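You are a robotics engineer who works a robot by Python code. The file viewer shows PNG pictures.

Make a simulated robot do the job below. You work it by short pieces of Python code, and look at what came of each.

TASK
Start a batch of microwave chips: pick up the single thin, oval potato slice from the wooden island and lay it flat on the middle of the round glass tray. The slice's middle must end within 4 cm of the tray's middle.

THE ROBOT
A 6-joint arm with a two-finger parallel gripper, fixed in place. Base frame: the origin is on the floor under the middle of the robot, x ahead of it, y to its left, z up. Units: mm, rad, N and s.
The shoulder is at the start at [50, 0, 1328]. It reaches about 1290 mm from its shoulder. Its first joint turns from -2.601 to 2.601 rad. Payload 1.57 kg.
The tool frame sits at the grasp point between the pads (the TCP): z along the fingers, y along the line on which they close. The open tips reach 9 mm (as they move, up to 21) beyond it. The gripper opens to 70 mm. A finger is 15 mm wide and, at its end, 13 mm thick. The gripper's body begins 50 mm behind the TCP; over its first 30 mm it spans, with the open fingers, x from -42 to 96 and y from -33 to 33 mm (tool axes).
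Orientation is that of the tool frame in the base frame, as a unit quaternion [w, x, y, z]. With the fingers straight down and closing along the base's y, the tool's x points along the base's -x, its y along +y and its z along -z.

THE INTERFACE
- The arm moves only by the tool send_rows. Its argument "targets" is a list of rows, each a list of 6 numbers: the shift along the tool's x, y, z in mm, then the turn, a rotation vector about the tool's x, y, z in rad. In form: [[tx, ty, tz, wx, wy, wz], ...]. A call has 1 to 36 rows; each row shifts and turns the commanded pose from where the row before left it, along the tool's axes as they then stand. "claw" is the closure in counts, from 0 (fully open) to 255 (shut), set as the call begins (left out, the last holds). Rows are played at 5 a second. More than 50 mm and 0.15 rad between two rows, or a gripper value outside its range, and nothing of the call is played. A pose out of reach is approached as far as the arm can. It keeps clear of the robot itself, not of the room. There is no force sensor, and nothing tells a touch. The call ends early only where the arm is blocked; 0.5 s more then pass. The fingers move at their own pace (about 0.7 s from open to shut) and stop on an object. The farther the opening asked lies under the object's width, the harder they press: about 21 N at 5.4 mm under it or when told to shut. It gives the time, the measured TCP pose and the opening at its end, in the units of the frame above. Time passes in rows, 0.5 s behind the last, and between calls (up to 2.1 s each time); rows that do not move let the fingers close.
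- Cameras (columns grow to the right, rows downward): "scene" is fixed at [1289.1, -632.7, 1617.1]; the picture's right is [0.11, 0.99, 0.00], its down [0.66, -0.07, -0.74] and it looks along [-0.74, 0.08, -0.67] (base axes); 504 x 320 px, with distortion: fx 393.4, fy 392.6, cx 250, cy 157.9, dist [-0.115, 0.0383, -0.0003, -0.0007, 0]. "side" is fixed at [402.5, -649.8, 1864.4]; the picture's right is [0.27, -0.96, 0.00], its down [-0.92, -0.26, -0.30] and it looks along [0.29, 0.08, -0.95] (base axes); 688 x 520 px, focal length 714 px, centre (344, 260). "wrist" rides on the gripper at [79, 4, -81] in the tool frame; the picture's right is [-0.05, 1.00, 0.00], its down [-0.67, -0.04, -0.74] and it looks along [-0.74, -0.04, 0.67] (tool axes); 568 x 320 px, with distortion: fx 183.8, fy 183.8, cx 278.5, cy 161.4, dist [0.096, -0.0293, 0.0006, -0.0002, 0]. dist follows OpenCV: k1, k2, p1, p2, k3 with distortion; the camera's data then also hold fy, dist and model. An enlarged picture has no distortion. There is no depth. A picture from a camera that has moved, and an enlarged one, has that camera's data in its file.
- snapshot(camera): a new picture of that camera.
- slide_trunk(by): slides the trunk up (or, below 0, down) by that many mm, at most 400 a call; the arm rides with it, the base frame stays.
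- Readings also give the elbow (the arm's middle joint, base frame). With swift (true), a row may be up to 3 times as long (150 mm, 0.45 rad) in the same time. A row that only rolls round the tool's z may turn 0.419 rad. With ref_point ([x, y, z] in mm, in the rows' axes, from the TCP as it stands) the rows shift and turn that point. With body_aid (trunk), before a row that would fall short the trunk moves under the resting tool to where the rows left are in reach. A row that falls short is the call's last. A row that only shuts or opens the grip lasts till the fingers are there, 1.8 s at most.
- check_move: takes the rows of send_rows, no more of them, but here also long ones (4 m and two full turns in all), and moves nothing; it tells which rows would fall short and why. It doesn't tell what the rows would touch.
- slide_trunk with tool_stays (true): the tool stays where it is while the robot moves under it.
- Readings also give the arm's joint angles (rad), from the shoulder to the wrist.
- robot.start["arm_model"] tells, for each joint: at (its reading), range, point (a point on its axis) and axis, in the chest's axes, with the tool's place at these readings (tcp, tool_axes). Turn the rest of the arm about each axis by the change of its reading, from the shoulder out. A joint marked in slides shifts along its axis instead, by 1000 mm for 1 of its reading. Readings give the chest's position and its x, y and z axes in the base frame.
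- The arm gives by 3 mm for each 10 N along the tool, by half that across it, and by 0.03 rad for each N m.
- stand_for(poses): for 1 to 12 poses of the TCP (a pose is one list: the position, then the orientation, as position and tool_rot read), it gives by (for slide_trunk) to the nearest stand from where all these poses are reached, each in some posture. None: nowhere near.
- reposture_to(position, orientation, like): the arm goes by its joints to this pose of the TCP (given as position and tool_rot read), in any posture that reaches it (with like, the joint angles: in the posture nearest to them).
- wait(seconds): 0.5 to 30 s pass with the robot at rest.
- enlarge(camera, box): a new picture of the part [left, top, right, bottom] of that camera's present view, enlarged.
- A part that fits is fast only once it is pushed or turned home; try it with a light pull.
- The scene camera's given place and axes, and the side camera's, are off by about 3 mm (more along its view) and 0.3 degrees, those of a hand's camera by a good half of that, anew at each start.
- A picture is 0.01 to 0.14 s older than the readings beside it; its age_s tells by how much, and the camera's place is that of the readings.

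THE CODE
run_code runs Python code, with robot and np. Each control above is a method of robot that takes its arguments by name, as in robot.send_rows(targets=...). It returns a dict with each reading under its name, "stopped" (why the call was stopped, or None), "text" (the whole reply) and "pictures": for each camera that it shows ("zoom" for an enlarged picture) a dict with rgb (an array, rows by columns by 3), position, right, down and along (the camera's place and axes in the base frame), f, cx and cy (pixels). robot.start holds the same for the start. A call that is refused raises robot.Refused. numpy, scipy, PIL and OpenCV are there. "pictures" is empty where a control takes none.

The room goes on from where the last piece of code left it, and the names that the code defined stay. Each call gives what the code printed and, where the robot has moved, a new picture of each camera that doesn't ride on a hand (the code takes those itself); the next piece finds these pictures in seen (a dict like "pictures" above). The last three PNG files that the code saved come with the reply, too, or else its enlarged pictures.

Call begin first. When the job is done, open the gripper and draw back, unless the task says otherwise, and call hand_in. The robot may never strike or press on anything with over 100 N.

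Request:
begin()

```text
The code runs in /workdir/runs/start0.
time: 0.0
position: [712.3, -241.1, 1141.8]
tool_rot: [0.0, 0.0, 1.0, 0.0]
grip_width: 69.9
joint angles: [0.351, 0.0, 0.112, 0.112, 0.0, -1.571, -0.351]
elbow: [617.2, -207.2, 1328.1]
trunk travel left (down, up): [-823.0, 147.0]
chest position: [0.1, 0.5, 1329.1]
chest axes: [[1.0, 0.0, 0.0], [0.0, 1.0, 0.0], [0.0, 0.0, 1.0]]
at 0 s; pictures: scene, side
```

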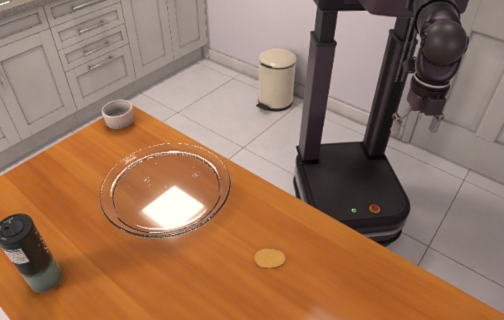

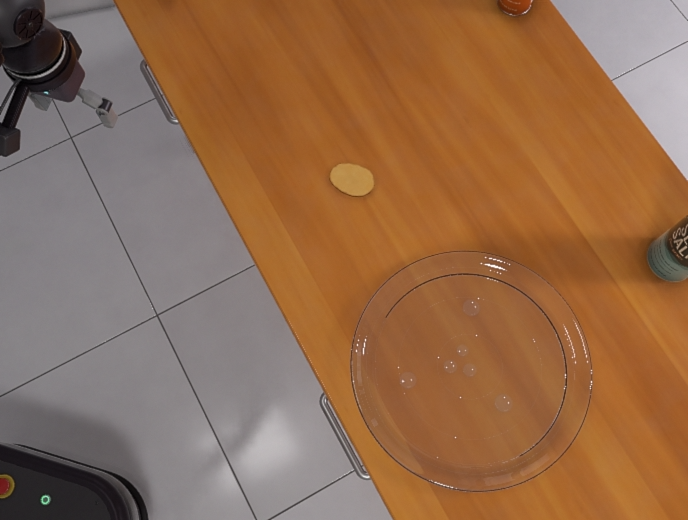

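```python
print({k:v for k,v in robot.start.items() if k not in('pictures',)})
print({c:{k:v for k,v in p.items() if k!='rgb'} for c,p in robot.start['pictures'].items()})
from PIL import Image
import cv2
def save(p,name,s=1):
    im=Image.fromarray(np.asarray(p['rgb']).astype(np.uint8))
    if s!=1: im=im.resize((im.width*s,im.height*s),Image.BICUBIC)
    im.save(name)
e1=robot.enlarge(camera='side',box=[312,150,392,210])
e2=robot.enlarge(camera='scene',box=[235,235,305,280])
w=robot.snapshot(camera='wrist')
print(e1['text'],e2['text'],w['text'])
save(e1['pictures']['zoom'],'a.png');save(e2['pictures']['zoom'],'b.png');save(w['pictures']['wrist'],'c.png',2)
```

```text
{'stopped': None, 'text': 'time: 0.0\nposition: [712.3, -241.1, 1141.8]\ntool_rot: [0.0, 0.0, 1.0, 0.0]\ngrip_width: 69.9\njoint angles: [0.351, 0.0, 0.112, 0.112, 0.0, -1.571, -0.351]\nelbow: [617.2, -207.2, 1328.1]\ntrunk travel left (down, up): [-823.0, 147.0]\nchest position: [0.1, 0.5, 1329.1]\nchest axes: [[1.0, 0.0, 0.0], [0.0, 1.0, 0.0], [0.0, 0.0, 1.0]]', 'time': 0.0, 'position': [712.3, -241.1, 1141.8], 'tool_rot': [0.0, 0.0, 1.0, 0.0], 'grip_width': 69.9, 'joint angles': [0.351, 0.0, 0.112, 0.112, 0.0, -1.571, -0.351], 'elbow': [617.2, -207.2, 1328.1], 'trunk travel left (down, up)': [-823.0, 147.0], 'chest position': [0.1, 0.5, 1329.1], 'chest axes': [[1.0, 0.0, 0.0], [0.0, 1.0, 0.0], [0.0, 0.0, 1.0]], 'arm_model': {'at': [0.35029, 0.00017, 0.1124, 0.1124, 0.0, -1.5708, -0.35029], 'range': [[-2.56563, 2.56563], [0.0, 0.0], [0.0, 0.31416], [0.0, 0.31416], [-2.86234, 2.86234], [-2.00713, 2.00713], [-3.00197, 3.00197]], 'point': [[50.1, 0.0, -109.8], [50.1, 0.0, 0.2], [493.8, -162.1, 0.1], [618.2, -207.6, 0.1], [618.2, -207.6, 0.1], [712.1, -241.9, 0.1], [712.1, -241.9, -64.9]], 'axis': [[0.0, 0.0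, -1.0], [0.0, 0.0, 0.0], [0.9393, -0.3432, 0.0], [0.9393, -0.3432, 0.0], [0.9393, -0.3432, 0.0], [-0.3432, -0.9393, 0.0001], [-0.0001, -0.0001, -1.0]], 'slides': [False, False, True, True, False, False, False], 'tcp': [712.1, -241.9, -186.0], 'tool_axes': [[-1.0, 0.0, 0.0001], [0.0, 1.0, -0.0001], [-0.0001, -0.0001, -1.0]]}}
{'scene': {'position': array([1289.1, -632.7, 1617.1]), 'right': array([0.1074, 0.9942, 0.    ]), 'down': array([ 0.6642, -0.0717, -0.7441]), 'along': array([-0.7398,  0.0799, -0.6681]), 'f': 393.4, 'cx': 250.0, 'cy': 157.9, 'fy': 392.6, 'dist': array([-0.115 ,  0.0383, -0.0003, -0.0007,  0.    ]), 'model': 'radial', 'age_s': 0.026}, 'wrist': {'position': array([ 632.8, -236.1, 1220.8]), 'right': array([ 0.0523,  0.9986, -0.001 ]), 'down': array([ 0.6675, -0.0342,  0.7438]), 'along': array([ 0.7428, -0.0395, -0.6684]), 'f': 183.8, 'cx': 278.5, 'cy': 161.4, 'fy': 183.8, 'dist': array([ 0.096 , -0.0293,  0.0006, -0.0002,  0.    ]), 'model': 'radial', 'age_s': 0.041}, 'side': {'position': array([ 402.5, -649.8, 1864.4]), 'right': array([ 0.2747, -0.9615,  0.    ]), 'down': array([-0.9168, -0.2619, -0.3016]), 'along': array([ 0.29  ,  0.0829, -0.9534]), 'f': 714.3, 'cx': 344.0, 'cy': 260.0, 'age_s': 0.041}}
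8.60 times; it has an f, cx and cy of its own 6.88 times; it has an f, cx and cy of its own taken
at 0 s; pictures: a.png, b.png, c.png
```

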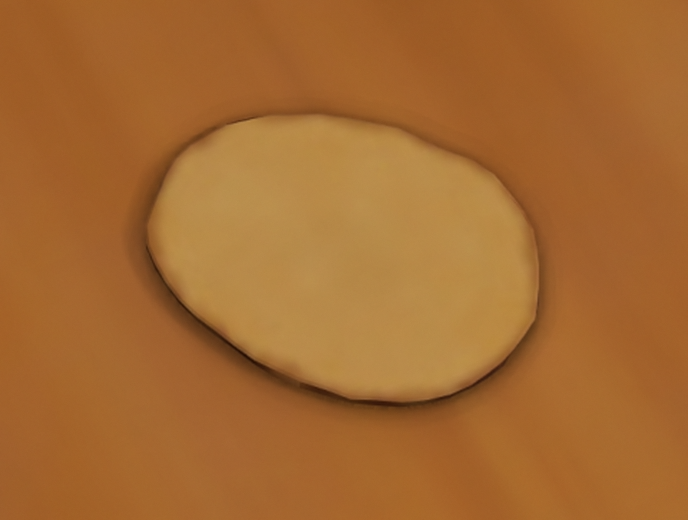

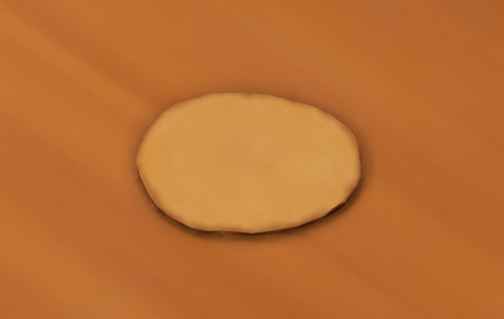

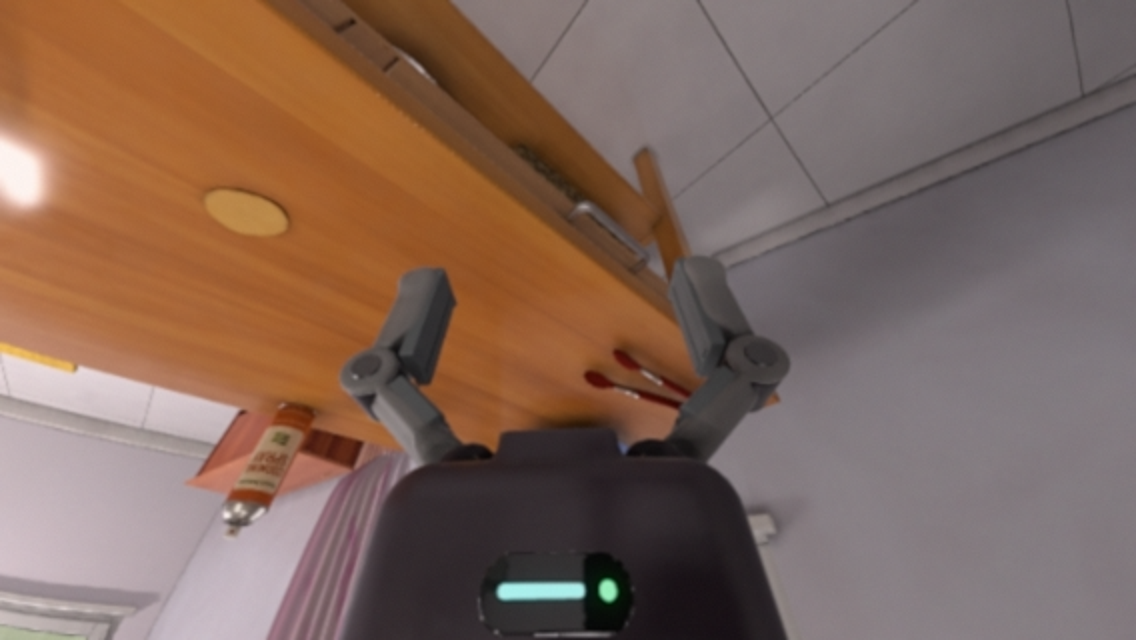

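```python
from scipy.spatial.transform import Rotation as Rot
from scipy.optimize import least_squares
def ray(p,uv):
    uv=np.atleast_2d(np.array(uv,float))
    K=np.array([[p['f'],0,p['cx']],[0,p.get('fy',p['f']),p['cy']],[0,0,1]])
    d=p.get('dist',None)
    if d is None: n=(uv-[p['cx'],p['cy']])/[K[0,0],K[1,1]]
    else: n=cv2.undistortPointsIter(uv.reshape(-1,1,2),K,np.array(d),None,None,(3,100,1e-9)).reshape(-1,2)
    r=n[:,:1]*np.array(p['right'])+n[:,1:]*np.array(p['down'])+np.array(p['along'])
    return r/np.linalg.norm(r,axis=1,keepdims=True)
def onz(p,uv,z):
    r=ray(p,uv);o=np.array(p['position']);return o+r*((z-o[2])/r[:,2:3])
def proj(p,X):
    X=np.atleast_2d(X)-np.array(p['position'])
    c=np.stack([X@p['right'],X@p['down'],X@p['along']],1)
    K=np.array([[p['f'],0,p['cx']],[0,p.get('fy',p['f']),p['cy']],[0,0,1]])
    d=np.array(p.get('dist',np.zeros(5)),float)
    return cv2.projectPoints(c,np.zeros(3),np.zeros(3),K,d)[0].reshape(-1,2)
def tri(obs):
    A=np.zeros((3,3));b=np.zeros(3);R=[]
    for p,uv in obs:
        r=ray(p,uv)[0];M=np.eye(3)-np.outer(r,r);A+=M;b+=M@p['position'];R.append((M,p['position']))
    X=np.linalg.solve(A,b)
    return X,[np.linalg.norm(M@(X-o)) for M,o in R]
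def outline(p,seed):
    rgb=np.asarray(p['rgb']).astype(np.float32)
    g=cv2.GaussianBlur(rgb,(0,0),1)
    f=g[...,1]/(g[...,0]+1)
    s=f[int(seed[1]),int(seed[0])]
    return f,s
z1=e1['pictures']['zoom'];z2=e2['pictures']['zoom'];w0=w['pictures']['wrist']
for p,sd in((z1,(345,260)),(z2,(250,165)),(w0,(123,106))):
    f,s=outline(p,sd);print(s,np.median(f),{k:v for k,v in p.items() if k in('f','cx','cy')})
def cont(p,seed,thr):
    f,s=outline(p,seed)
    m=(f>thr).astype(np.uint8)
    n,l=cv2.connectedComponents(m)
    m=(l==l[int(seed[1]),int(seed[0])]).astype(np.uint8)
    c=max(cv2.findContours(m,cv2.RETR_EXTERNAL,cv2.CHAIN_APPROX_NONE)[0],key=len)[:,0]
    return c.astype(float)
c1=cont(z1,(345,260),0.69);c2=cont(z2,(250,165),0.65)
print(c1.min(0),c1.max(0),c2.min(0),c2.max(0))
m1=cv2.fitEllipse(c1.astype(np.float32))[0];m2=cv2.fitEllipse(c2.astype(np.float32))[0]
print(tri([(z1,m1),(z2,m2)]))
print(tri([(z1,m1),(z2,m2),(w0,(123,106))]))
X,_=tri([(z1,m1),(z2,m2)])
for p,c in((z1,c1),(z2,c2)):
    P=onz(p,c,X[2]);print(cv2.fitEllipse(P[:,:2].astype(np.float32)))
t1=robot.enlarge(camera='side',box=[335,240,610,500]);t2=robot.enlarge(camera='scene',box=[85,130,245,245])
save(t1['pictures']['zoom'],'a.png',2);save(t2['pictures']['zoom'],'b.png',2)
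```

```text
0.7505933 0.6062595 {'f': 6143.4, 'cx': 275.2, 'cy': 948.0}
0.7038684 0.57074547 {'f': 2705.7, 'cx': 111.9, 'cy': -534.2}
0.723774 0.90491474 {'f': 183.8, 'cx': 278.5, 'cy': 161.4}
[158. 117.] [532. 393.] [139.  94.] [357. 229.]
(array([ 818.96936739, -541.91710881,  900.21251449]), [np.float64(1.8398248605457252), np.float64(1.839824860545843)])
(array([ 819.13036503, -541.35785398,  898.80687959]), [np.float64(2.275767600245267), np.float64(1.7170210734194662), np.float64(1.1048683508978658)])
((819.0084228515625, -543.665771484375), (47.88121032714844, 66.64449310302734), 174.28036499023438)
((818.3436279296875, -540.0046997070312), (48.319889068603516, 67.39410400390625), 173.9925994873047)
at 0 s; pictures: a.png, b.png
```

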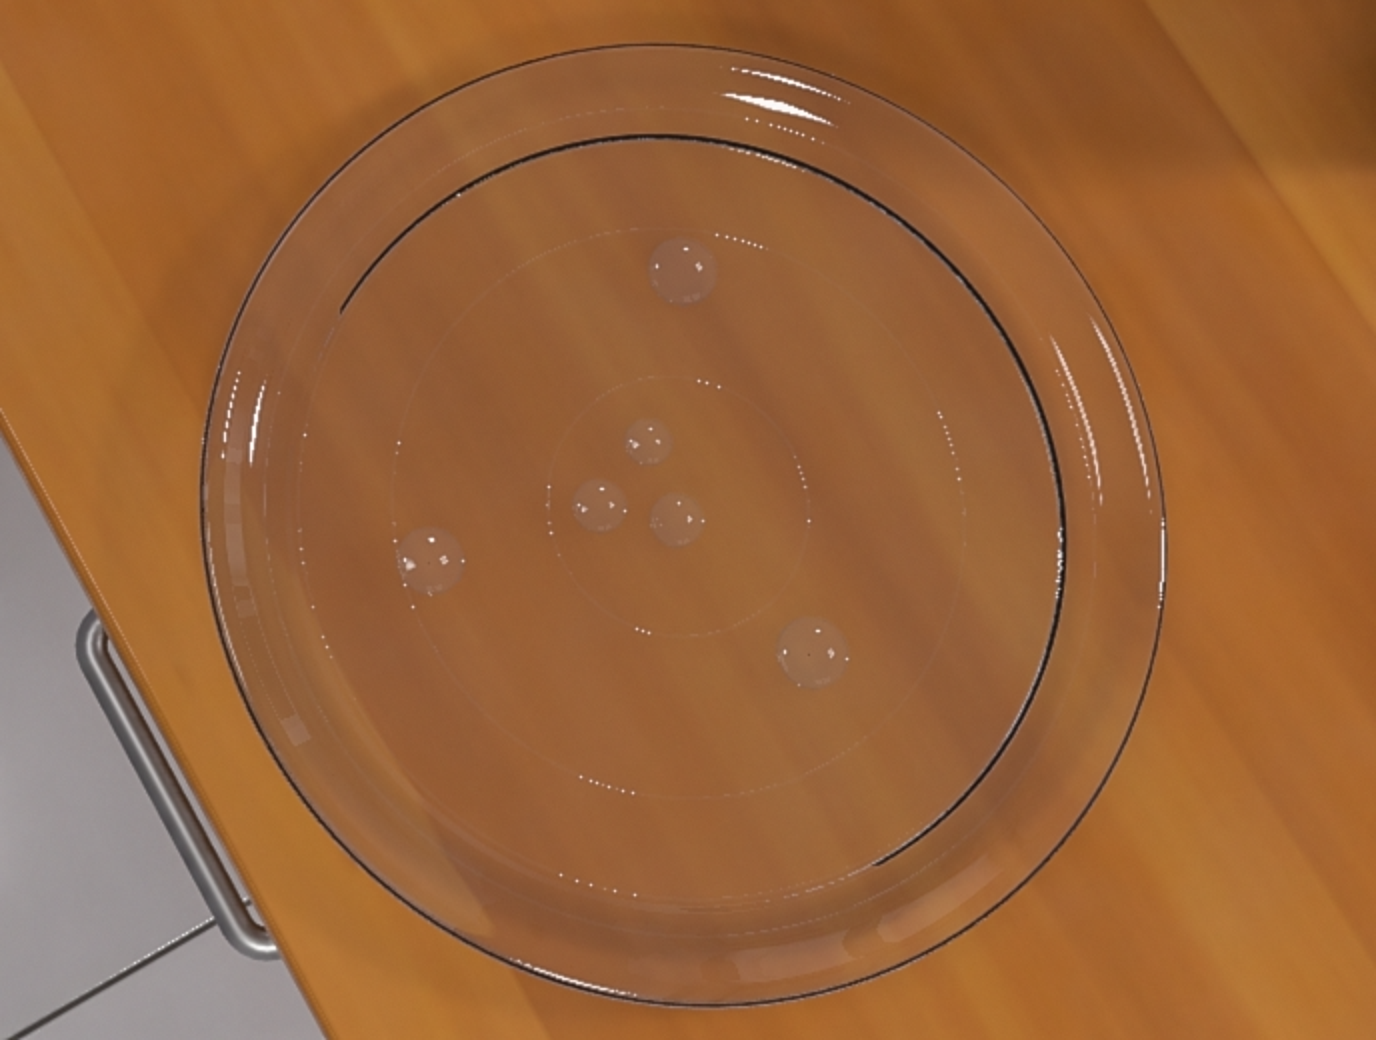

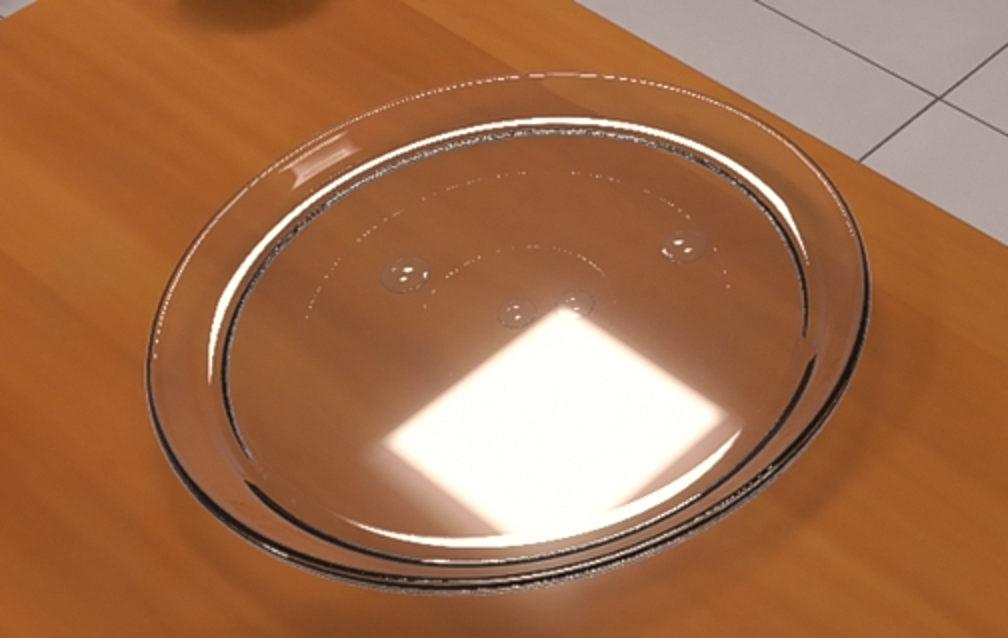

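```python
T1=t1['pictures']['zoom'];T2=t2['pictures']['zoom']
r1=np.array([(660,44),(202,495),(1166,545),(705,1007),(300,213),(1000,183),(262,733),(985,915),(513,962),(1090,297)])/2
r2=np.array([(560,73),(146,375),(871,285),(480,593),(215,215),(800,152),(220,523),(780,470),(380,107)])/2
def res(x):
    o=[]
    for p,r in((T1,r1),(T2,r2)):
        P=onz(p,r,x[2]);o+=list(np.linalg.norm(P[:,:2]-x[:2],axis=1)-x[3])
    return o
s=least_squares(res,[530,-750,920,160]);print(s.x,np.round(s.fun,1))
r1=np.array([(342,310),(460,194),(655,137),(880,208),(1000,335),(1063,540),(1020,718),(878,863)])/2
r2=np.array([(560,130),(226,380),(805,320),(330,205),(720,175)])/2
s2=least_squares(res,[530,-750,920,160]);print(s2.x,np.round(s2.fun,1))
for a,b in(((430,562),(683,246)),((812,652),(406,274)),((599,505),(575,304)),((677,520),(517,313))):
    print(tri([(T1,np.array(a)/2),(T2,np.array(b)/2)]))
print(robot.stand_for(poses=[[819,-542,915,0,0,1,0],[819,-542,1050,0,0,1,0],[530,-790,925,0,0,1,0]])['text'])
```

```text
[ 595.41873045 -768.83778643  921.15809173  160.03217276] [-1.3 -1.8 -0.2 -0.3 -1.6 -1.7 -1.7 -0.6 -1.8 -2.1  1.9  0.3  2.7  2.2
  0.8  0.4  1.3  1.8  1.6]
[ 593.98374941 -768.48988387  907.60934391  130.00998475] [-1.  -1.2  0.3  0.4 -0.1  0.7  0.1 -0.6  1.7 -0.   1.8 -1.2 -0.9]
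(array([ 554.72708825, -693.88824565,  908.41570539]), [np.float64(1.052045934906546), np.float64(1.0520459349066493)])
(array([ 560.51756087, -822.63472827,  909.34497838]), [np.float64(0.6970559580155604), np.float64(0.6970559580157724)])
(array([ 588.54852879, -743.59918207,  909.15284426]), [np.float64(0.9930861542459238), np.float64(0.9930861542462273)])
(array([ 590.92103788, -769.97718765,  908.59927955]), [np.float64(0.9223964625888856), np.float64(0.9223964625888017)])
by: None
at 0 s; pictures: scene, side
```

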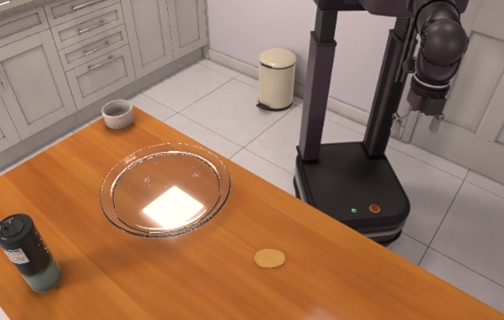

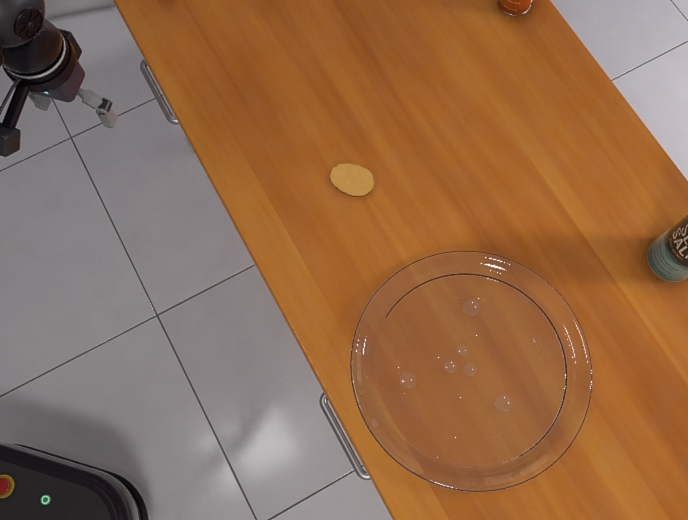

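```python
def q2R(q): return Rot.from_quat([q[1],q[2],q[3],q[0]])
def R2q(R): q=R.as_quat();return [q[3],q[0],q[1],q[2]]
Rdown=q2R([0,0,1,0])
def Ryaw(d): return Rot.from_euler('z',d,degrees=True)*Rdown
cmd={'p':np.array(robot.start['position']),'R':Rdown}
def rows_to(p,R=None,step=30,rstep=0.12,n=None):
    p0,R0=cmd['p'],cmd['R'];R=R0 if R is None else R;p=np.array(p,float)
    rv=(R0.inv()*R).as_rotvec()
    if n is None:n=max(1,int(np.ceil(max(np.linalg.norm(p-p0)/step,np.linalg.norm(rv)/rstep))))
    rows=[]
    for i in range(n):
        Ri=R0*Rot.from_rotvec(rv*i/n)
        rows.append(list(Ri.inv().apply((p-p0)/n))+list(rv/n))
    return [[float(v) for v in r] for r in rows]
rows=rows_to([819,-542,1141.8],Ryaw(-95.8))
print(robot.check_move(targets=rows)['text'])
print(robot.check_move(targets=rows+[[0,0,10,0,0,0]]*12)['text'])
f1=robot.enlarge(camera='scene',box=[378,90,462,144]);f2=robot.enlarge(camera='side',box=[15,60,135,150])
save(f1['pictures']['zoom'],'a.png',2);save(f2['pictures']['zoom'],'b.png',1)
```

```text
every row is in reach
would fall short: row 15, 16, 17, 18, 19, 20, 21, 22, 23, 24, 25, 26 (row 15: the arm can't take that pose from this posture; short by 9.0 mm and 0.0 rad; no clear posture reaches the last pose from here; with body_aid the robot looks for a place from which the rows are in reach)
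at 0 s; pictures: scene, side, a.png, b.png
```

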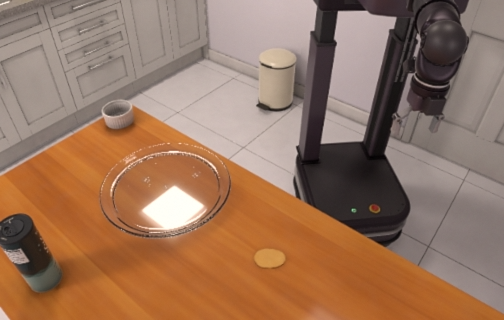

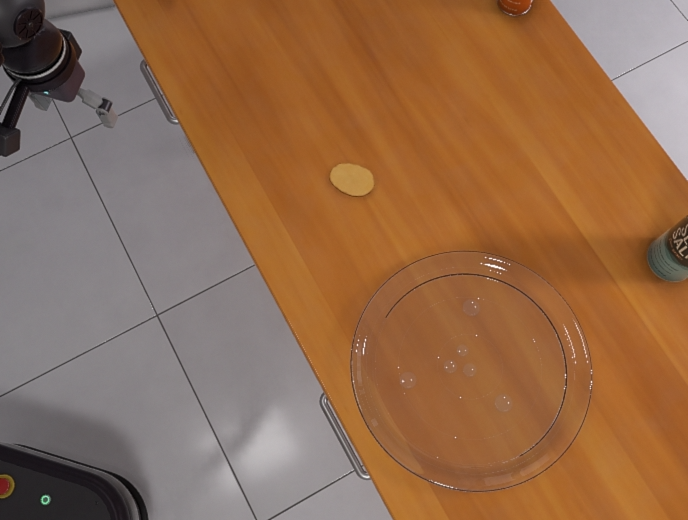

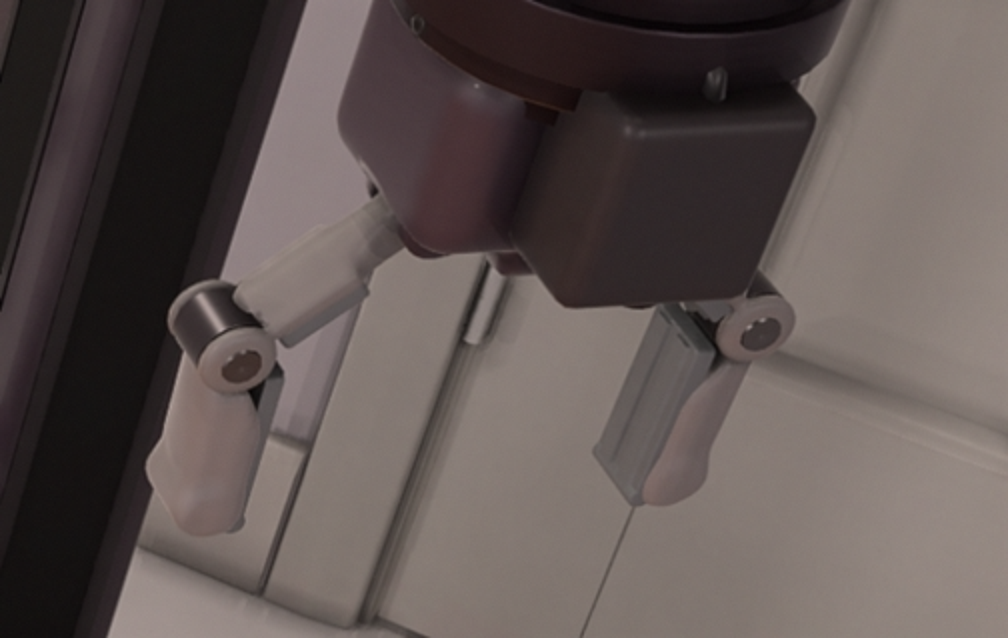

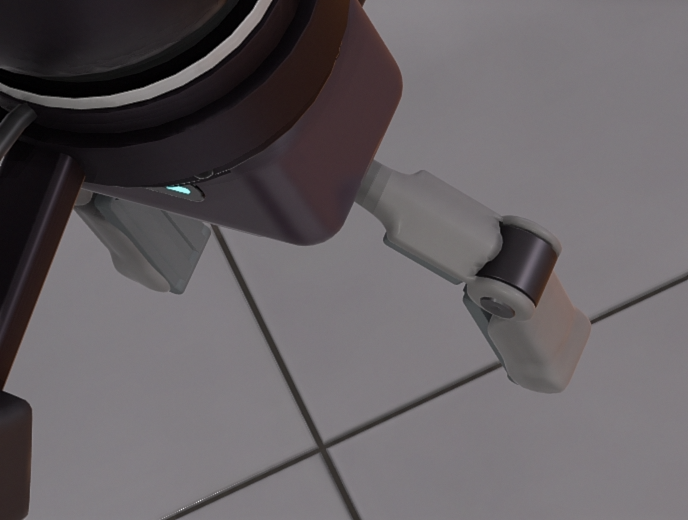

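```python
def show(r): print({k:r[k] for k in ('time','position','tool_rot','grip_width','joint angles','chest position','stopped') if k in r})
def go(p,R=None,claw=None,**k):
    rows=rows_to(p,R,**k)
    a={} if claw is None else {'claw':claw}
    r=robot.send_rows(targets=rows,**a)
    cmd['p']=np.array(p,float)
    if R is not None:cmd['R']=R
    show(r);return r
def tz(d):
    r=robot.slide_trunk(by=d);cmd['p']=cmd['p']+[0,0,d];show(r);return r
def snap(c='wrist'): return robot.snapshot(camera=c)['pictures'][c]
def zoom(c,box): return robot.enlarge(camera=c,box=[int(round(b)) for b in box])['pictures']['zoom']
r=go([819,-542,1141.8],Ryaw(-95.8),step=22)
W=[snap()]
r=tz(-120)
W.append(snap())
save(W[0],'a.png',2);save(W[1],'b.png',2)
```

```text
{'time': 3.5, 'position': [818.0, -543.7, 1142.1], 'tool_rot': [0.0, 0.743, 0.67, 0.0], 'grip_width': 69.9, 'joint angles': [0.616, 0.0, 0.23, 0.23, 0.0, -1.571, 1.058], 'chest position': [0.2, 0.6, 1329.1], 'stopped': None}
{'time': 5.4, 'position': [816.8, -543.5, 1021.9], 'tool_rot': [-0.001, 0.743, 0.67, 0.001], 'grip_width': 69.9, 'joint angles': [0.616, 0.0, 0.23, 0.23, 0.0, -1.573, 1.058], 'chest position': [-0.0, -0.1, 1208.8], 'stopped': None}
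at 5 s; pictures: scene, side, a.png, b.png
```

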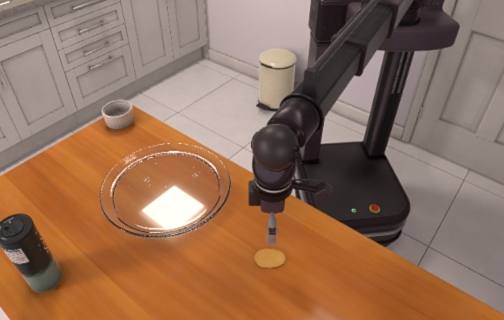

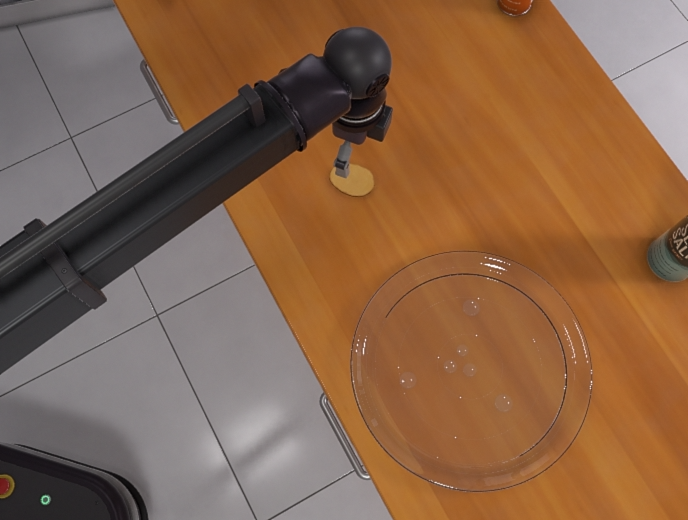

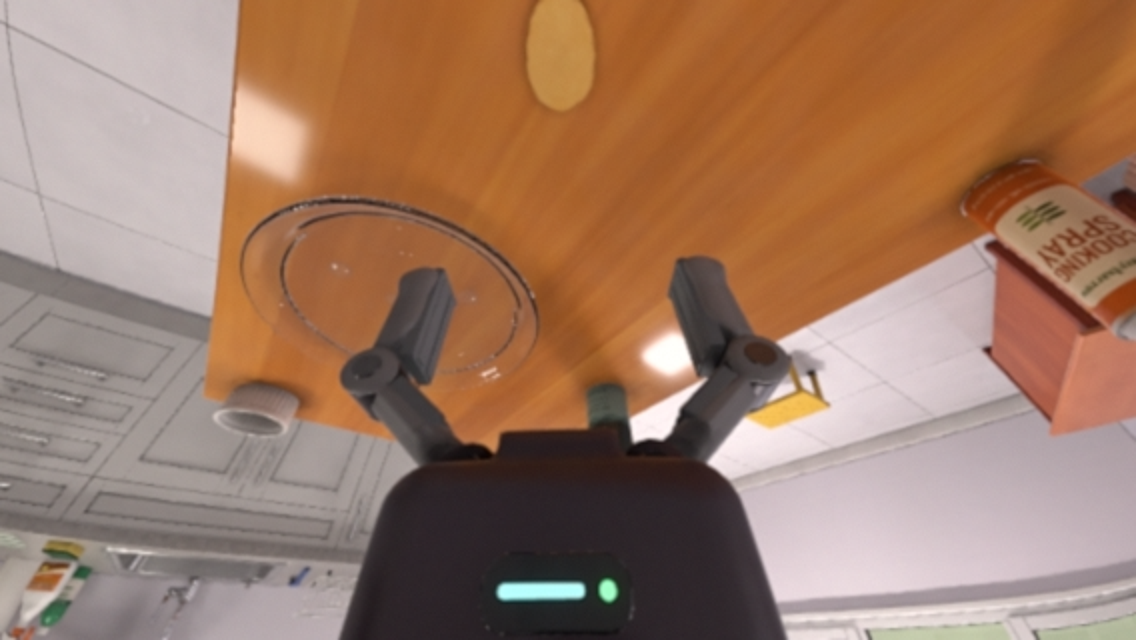

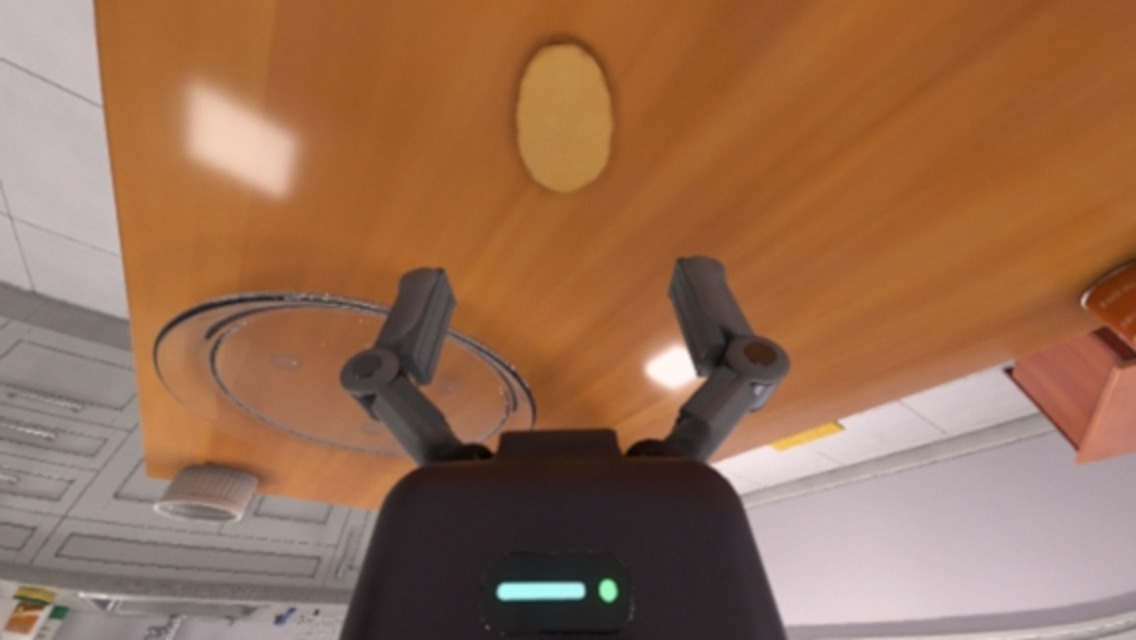

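```python
Z=[zoom('wrist',[222,12,342,102])]
r=tz(-60)
W.append(snap());Z.append(zoom('wrist',[212,40,352,145]))
save(Z[0],'a.png');save(Z[1],'b.png')
F={}
ims=[]
for cl in (0,40,80,120):
    r=robot.send_rows(targets=[[0]*6]*4,claw=cl);show(r)
    F[cl]=(r,zoom('wrist',[190,100,380,200]))
    ims.append(np.asarray(F[cl][1]['rgb']))
print([i.shape for i in ims])
Image.fromarray(np.vstack([np.hstack(ims[:2]),np.hstack(ims[2:])]).astype(np.uint8)).save('c.png')
```

```text
{'time': 6.6, 'position': [819.1, -544.0, 961.0], 'tool_rot': [-0.001, 0.743, 0.67, 0.001], 'grip_width': 69.9, 'joint angles': [0.616, 0.0, 0.23, 0.23, 0.0, -1.573, 1.058], 'chest position': [-0.0, 0.8, 1148.4], 'stopped': None}
{'time': 7.5, 'position': [819.2, -544.1, 960.9], 'tool_rot': [-0.001, 0.743, 0.67, 0.001], 'grip_width': 69.9, 'joint angles': [0.616, 0.0, 0.23, 0.23, 0.0, -1.573, 1.058], 'chest position': [0.2, 0.8, 1148.4], 'stopped': None}
{'time': 8.7, 'position': [819.2, -544.1, 960.9], 'tool_rot': [-0.001, 0.743, 0.67, 0.001], 'grip_width': 58.7, 'joint angles': [0.616, 0.0, 0.23, 0.23, 0.0, -1.573, 1.058], 'chest position': [0.2, 0.8, 1148.4], 'stopped': None}
{'time': 9.9, 'position': [819.2, -544.1, 960.9], 'tool_rot': [-0.001, 0.743, 0.67, 0.001], 'grip_width': 47.5, 'joint angles': [0.616, 0.0, 0.23, 0.23, 0.0, -1.573, 1.058], 'chest position': [0.2, 0.8, 1148.4], 'stopped': None}
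{'time': 11.1, 'position': [819.2, -544.1, 960.9], 'tool_rot': [-0.001, 0.743, 0.67, 0.001], 'grip_width': 36.7, 'joint angles': [0.616, 0.0, 0.23, 0.23, 0.0, -1.573, 1.058], 'chest position': [0.2, 0.8, 1148.4], 'stopped': None}
[(319, 568, 3), (319, 568, 3), (319, 568, 3), (319, 568, 3)]
at 11 s; pictures: scene, side, a.png, b.png, c.png
```

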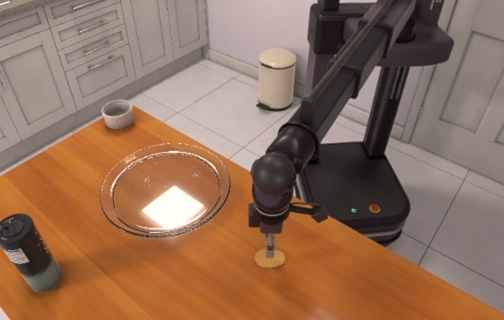

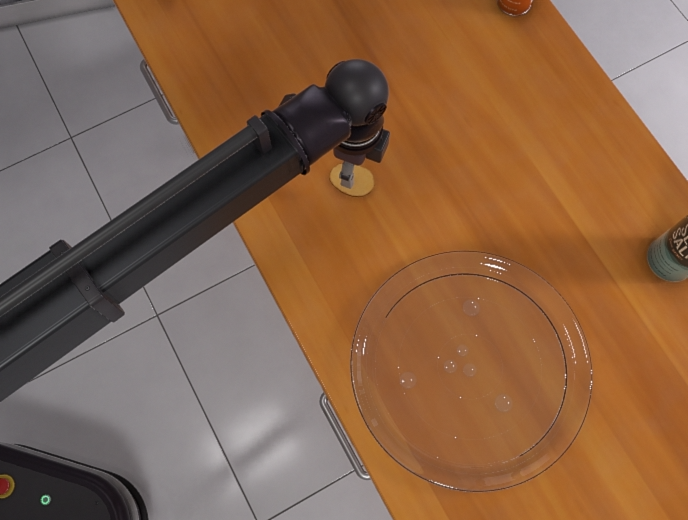

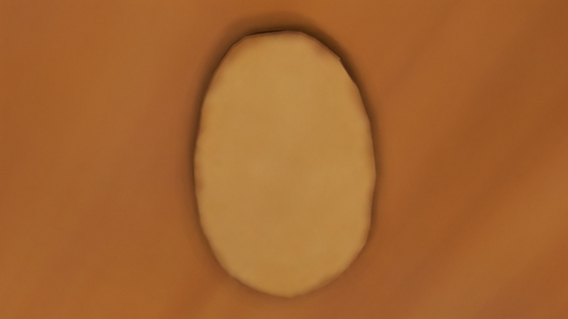

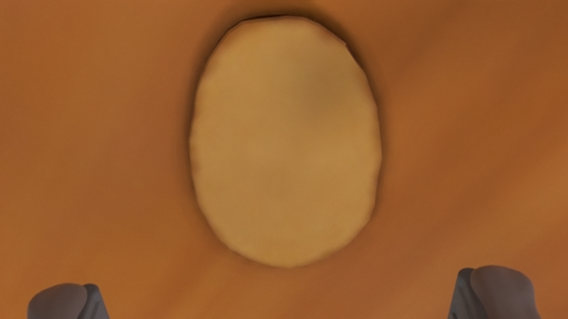

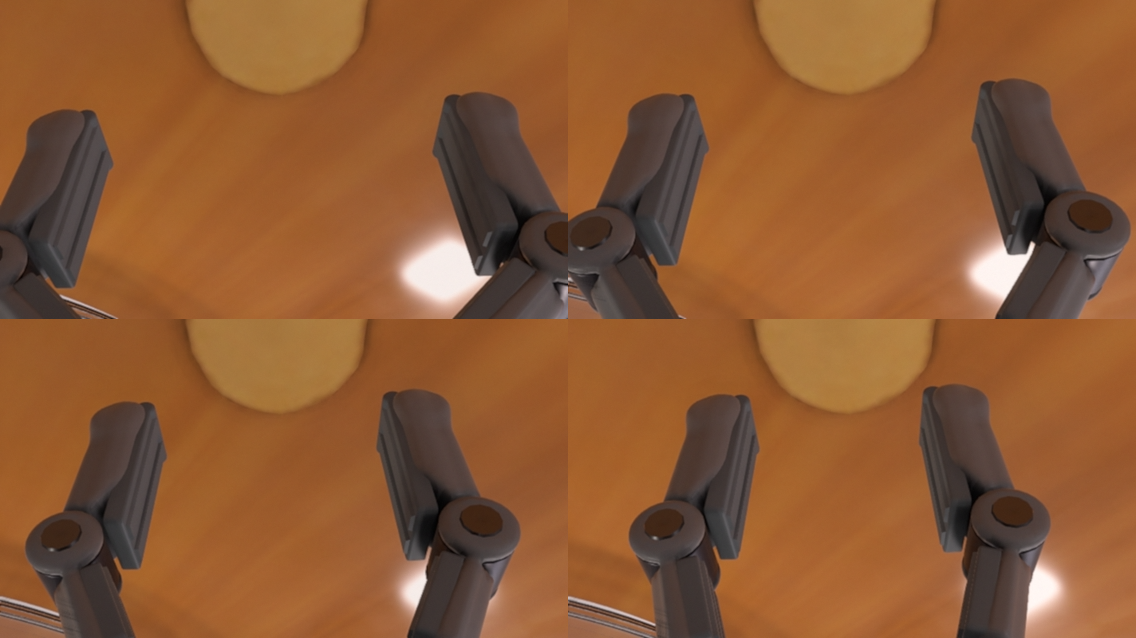

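```python
def tool_ray(r,p,uv):
    R=q2R(r['tool_rot']);return R.inv().apply(np.array(p['position'])-r['position']),R.inv().apply(ray(p,uv))
for cl,uv in {0:[(88,110),(453,95)],40:[(119,94),(419,81)],80:[(148,83),(388,73)],120:[(174,76),(362,68)]}.items():
    o,d=tool_ray(F[cl][0],F[cl][1],uv)
    print(cl,F[cl][0]['grip_width'],np.round(o+d*((7.5-o[0])/d[:,:1]),1).tolist())
def cont2(p,seed):
    f,s=outline(p,seed)
    return cont(p,seed,0.66)
C=[cont2(Z[0],(285,160)),cont2(Z[1],(285,140))]
for z in (894,897,900,903,906):
    print(z,[np.round(np.hstack(cv2.fitEllipse(onz(p,c,z)[:,:2].astype(np.float32))),1).tolist() for p,c in zip(Z,C)])
ims=[]
for p,c in zip(Z,C):
    im=np.asarray(p['rgb']).astype(np.uint8).copy()
    for u in c.astype(int): im[u[1],u[0]]=(0,0,255)
    ims.append(im)
Image.fromarray(np.hstack(ims)).save('a.png')
```

```text
0 69.9 [[7.5, -38.8, 11.0], [7.5, 36.8, 11.0]]
40 58.7 [[7.5, -33.1, 15.9], [7.5, 30.8, 16.0]]
80 47.5 [[7.5, -27.3, 19.4], [7.5, 24.8, 19.3]]
120 36.7 [[7.5, -21.8, 21.5], [7.5, 19.5, 21.5]]
894 [[821.0, -543.2, 49.4, 68.8, 174.3], [820.4, -543.5, 50.0, 69.7, 174.5]]
897 [[821.2, -542.0, 48.7, 67.8, 174.3], [820.6, -541.8, 49.0, 68.3, 174.5]]
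900 [[821.3, -540.9, 48.0, 66.8, 174.3], [820.8, -540.2, 48.0, 66.9, 174.5]]
903 [[821.4, -539.7, 47.3, 65.8, 174.3], [820.9, -538.6, 47.0, 65.5, 174.5]]
906 [[821.5, -538.6, 46.6, 64.8, 174.3], [821.1, -537.0, 45.9, 64.0, 174.5]]
at 11 s; pictures: a.png
```

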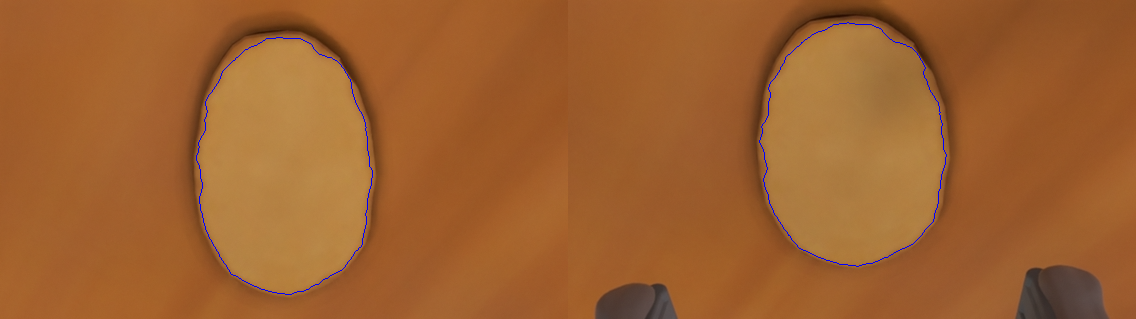

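```python
r=go(cmd['p']+[2,3,0],claw=40,n=4)
r=tz(-37)
BOX=[200,60,360,180]
def meas(r,z=900):
    p=zoom('wrist',BOX)
    c=cont(p,(284,150),0.66)
    e=cv2.fitEllipse(onz(p,c,z)[:,:2].astype(np.float32))
    R=q2R(r['tool_rot'])
    print('ell',np.round(np.hstack(e),1),'tool',np.round(R.inv().apply(np.array([*e[0],z])-r['position']),1),'px',np.round(np.hstack(cv2.fitEllipse(c.astype(np.float32))),2))
    return p
p=meas(r);save(p,'a.png',2)
save(zoom('scene',[240,225,300,275]),'b.png',2);save(zoom('side',[315,150,395,210]),'c.png')
```

```text
{'time': 12.7, 'position': [820.2, -541.0, 963.0], 'tool_rot': [-0.001, 0.743, 0.67, 0.001], 'grip_width': 58.5, 'joint angles': [0.613, 0.0, 0.23, 0.23, 0.0, -1.573, 1.061], 'chest position': [0.2, 0.8, 1148.4], 'stopped': None}
{'time': 13.5, 'position': [819.3, -542.2, 924.4], 'tool_rot': [-0.001, 0.743, 0.67, 0.001], 'grip_width': 58.5, 'joint angles': [0.613, 0.0, 0.23, 0.23, 0.0, -1.573, 1.061], 'chest position': [1.0, -0.2, 1110.5], 'stopped': None}
ell [ 821.9 -540.8   47.6   66.7  174.7] tool [ 1.5  2.4 24.4] px [284.57 158.68 185.49 215.96 173.24]
at 14 s; pictures: scene, side, a.png, b.png, c.png
```

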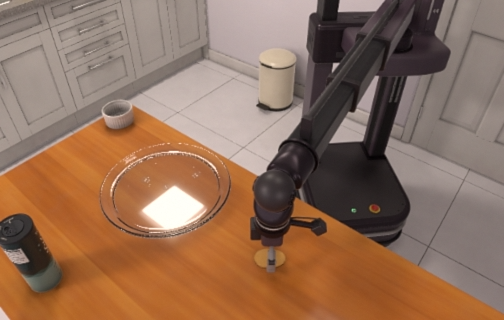

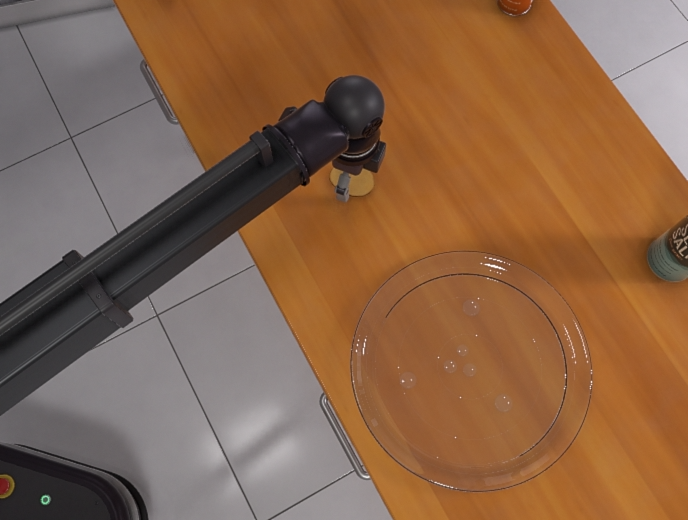

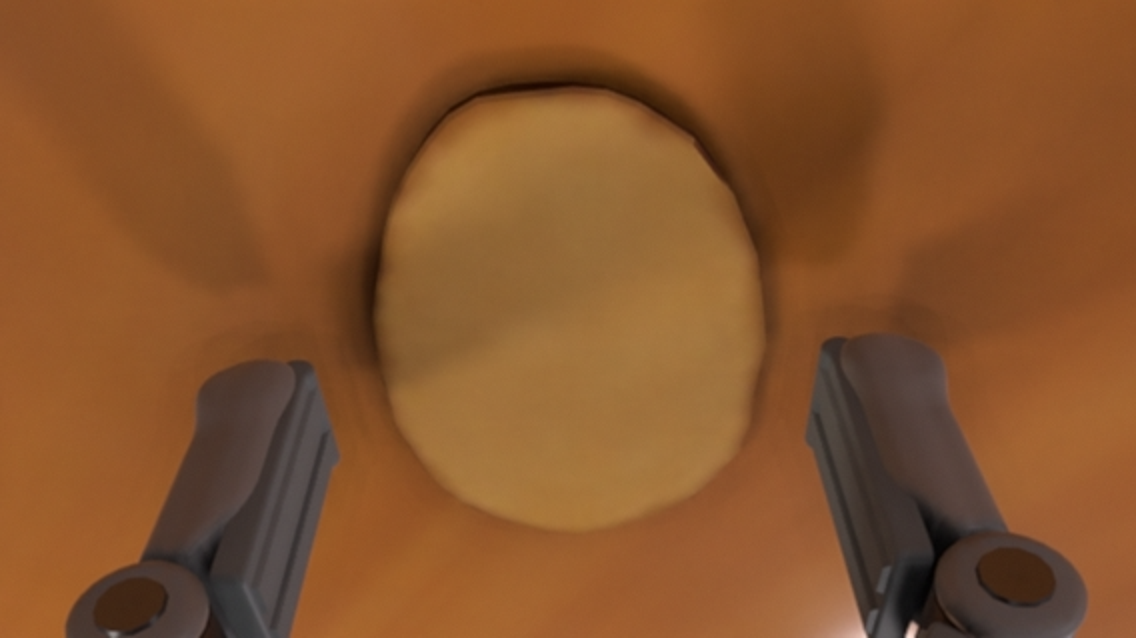

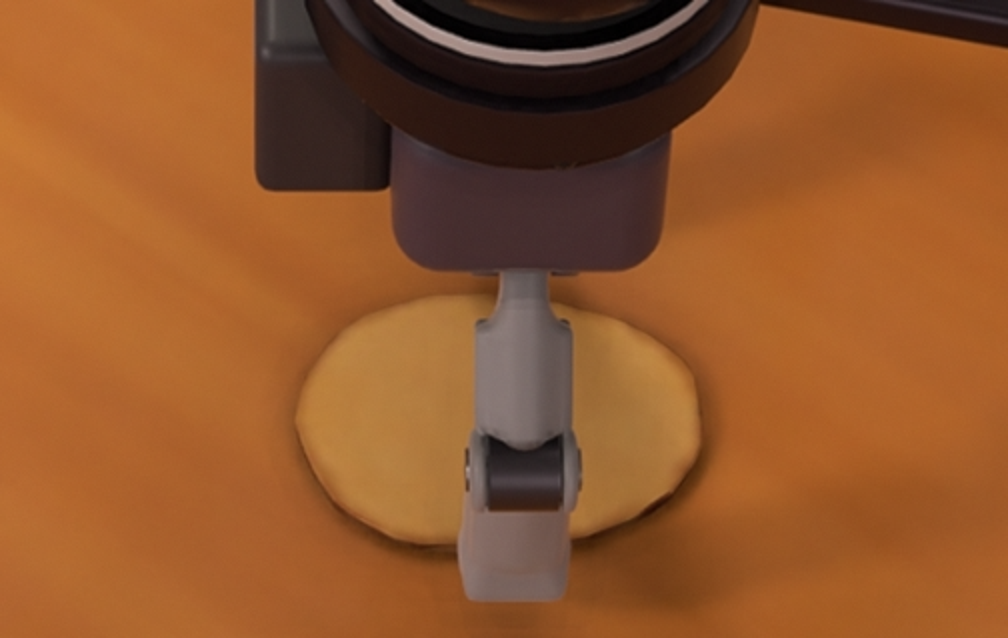

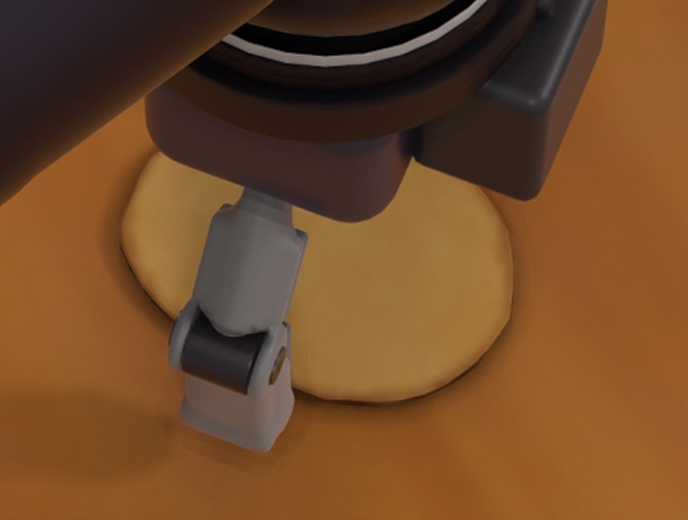

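```python
ws=robot.start['pictures']['wrist']
CT={'position':np.array([79,4,-81.]),'right':Rdown.inv().apply(ws['right']),'down':Rdown.inv().apply(ws['down']),'along':Rdown.inv().apply(ws['along'])}
print(CT, p['position'],{k:p[k] for k in('right','down','along')})
def intool(p):
    # zoom picture expressed in tool frame
    q=dict(p);q.update(CT);return q
def meas2(p):
    c=cont(p,(284,150),0.66);q=intool(p)
    out=[]
    for z in(15,20,25):
        out.append(np.round(np.hstack(cv2.fitEllipse(onz(q,c,z)[:,:2].astype(np.float32))),2).tolist())
    print(out)
meas2(p)
ref=p
def flow(a,b):
    # height change of the table between two wrist zooms, by fitting a shift in the tool frame
    A=cv2.GaussianBlur(np.asarray(a['rgb']).astype(np.float32),(0,0),1.2);B=cv2.GaussianBlur(np.asarray(b['rgb']).astype(np.float32),(0,0),1.2)
    fa=A[...,1]/(A[...,0]+1);fb=B[...,1]/(B[...,0]+1)
    from scipy.ndimage import map_coordinates
    c=cont(a,(284,150),0.66)
    m=np.zeros(fa.shape,np.uint8);cv2.polylines(m,[c.astype(np.int32)],True,1,14)
    m[170:,:215]=0;m[160:,355:]=0
    v,u=np.nonzero(m);X=onz(intool(a),np.c_[u,v],24)
    def res(x):
        uv=proj(intool(b),X+x[:3]);return map_coordinates(fb,[uv[:,1],uv[:,0]],order=1)-fa[v,u]
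    best=min((least_squares(res,[0,0,z0],diff_step=None,x_scale=1,loss='soft_l1',f_scale=0.02) for z0 in(0,-5,-10,-14)),key=lambda s:s.cost)
    return np.round(best.x,2)
r=robot.wait(seconds=0.5);show(r);ref=zoom('wrist',BOX);print(flow(p,ref));print(ref['position'])
for d in(-4,-2,-2):
    r=tz(d);r=robot.wait(seconds=0.5);show(r);p=zoom('wrist',BOX);print(cmd['p'],flow(ref,p),p['position'])
save(p,'a.png',2);save(zoom('scene',[240,235,300,280]),'b.png',2);save(zoom('side',[315,160,395,220]),'c.png')
```

```text
{'position': array([ 79.,   4., -81.]), 'right': array([-0.0523,  0.9986,  0.001 ]), 'down': array([-0.6675, -0.0342, -0.7438]), 'along': array([-0.7428, -0.0395,  0.6684])} [ 832.9 -460.8 1003.6] {'right': array([ 0.988 , -0.1544,  0.0012]), 'down': array([-0.1041, -0.6599,  0.7441]), 'along': array([-0.1141, -0.7353, -0.668 ])}
[[4.26, 1.24, 44.1, 61.78, 89.54], [0.37, 1.09, 46.4, 65.0, 89.54], [-3.53, 0.95, 48.7, 68.22, 89.54]]
{'time': 14.0, 'position': [820.3, -540.8, 925.7], 'tool_rot': [-0.001, 0.743, 0.67, 0.001], 'grip_width': 58.5, 'joint angles': [0.613, 0.0, 0.23, 0.23, 0.0, -1.573, 1.061], 'chest position': [-0.2, -0.3, 1111.9], 'stopped': None}
[-0.11  0.04  1.04]
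[ 831.9 -460.6 1005.7]
{'time': 14.6, 'position': [821.5, -540.3, 920.8], 'tool_rot': [-0.001, 0.743, 0.67, 0.001], 'grip_width': 58.5, 'joint angles': [0.613, 0.0, 0.23, 0.23, 0.0, -1.573, 1.061], 'chest position': [0.3, -0.7, 1107.0], 'stopped': None}
{'time': 15.1, 'position': [821.5, -540.3, 921.3], 'tool_rot': [-0.001, 0.743, 0.67, 0.001], 'grip_width': 58.5, 'joint angles': [0.613, 0.0, 0.23, 0.23, 0.0, -1.573, 1.061], 'chest position': [0.2, -0.6, 1107.4], 'stopped': None}
[ 821.  -539.   920.8] [ 0.25  0.03 -4.56] [ 832.7 -460.8 1000.4]
{'time': 15.7, 'position': [820.4, -540.9, 918.7], 'tool_rot': [-0.001, 0.743, 0.67, 0.001], 'grip_width': 58.5, 'joint angles': [0.613, 0.0, 0.23, 0.23, 0.0, -1.573, 1.061], 'chest position': [0.8, 0.2, 1105.0], 'stopped': None}
{'time': 16.2, 'position': [820.3, -540.9, 918.9], 'tool_rot': [-0.001, 0.743, 0.67, 0.001], 'grip_width': 58.5, 'joint angles': [0.613, 0.0, 0.23, 0.23, 0.0, -1.573, 1.061], 'chest position': [0.8, 0.2, 1105.1], 'stopped': None}
[ 821.  -539.   918.8] [ 0.07  0.08 -6.48] [ 832.  -461.5  999.3]
{'time': 16.9, 'position': [820.2, -540.2, 917.2], 'tool_rot': [-0.001, 0.743, 0.67, 0.001], 'grip_width': 58.5, 'joint angles': [0.613, 0.0, 0.23, 0.23, 0.0, -1.573, 1.061], 'chest position': [-1.1, 1.3, 1102.4], 'stopped': None}
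{'time': 17.4, 'position': [820.2, -540.2, 917.3], 'tool_rot': [-0.001, 0.743, 0.67, 0.001], 'grip_width': 58.5, 'joint angles': [0.613, 0.0, 0.23, 0.23, 0.0, -1.573, 1.061], 'chest position': [-1.1, 1.3, 1102.5], 'stopped': None}
[ 821.  -539.   916.8] [ 0.11  0.13 -8.25] [ 832.  -461.1  996.7]
at 17 s; pictures: scene, side, a.png, b.png, c.png
```

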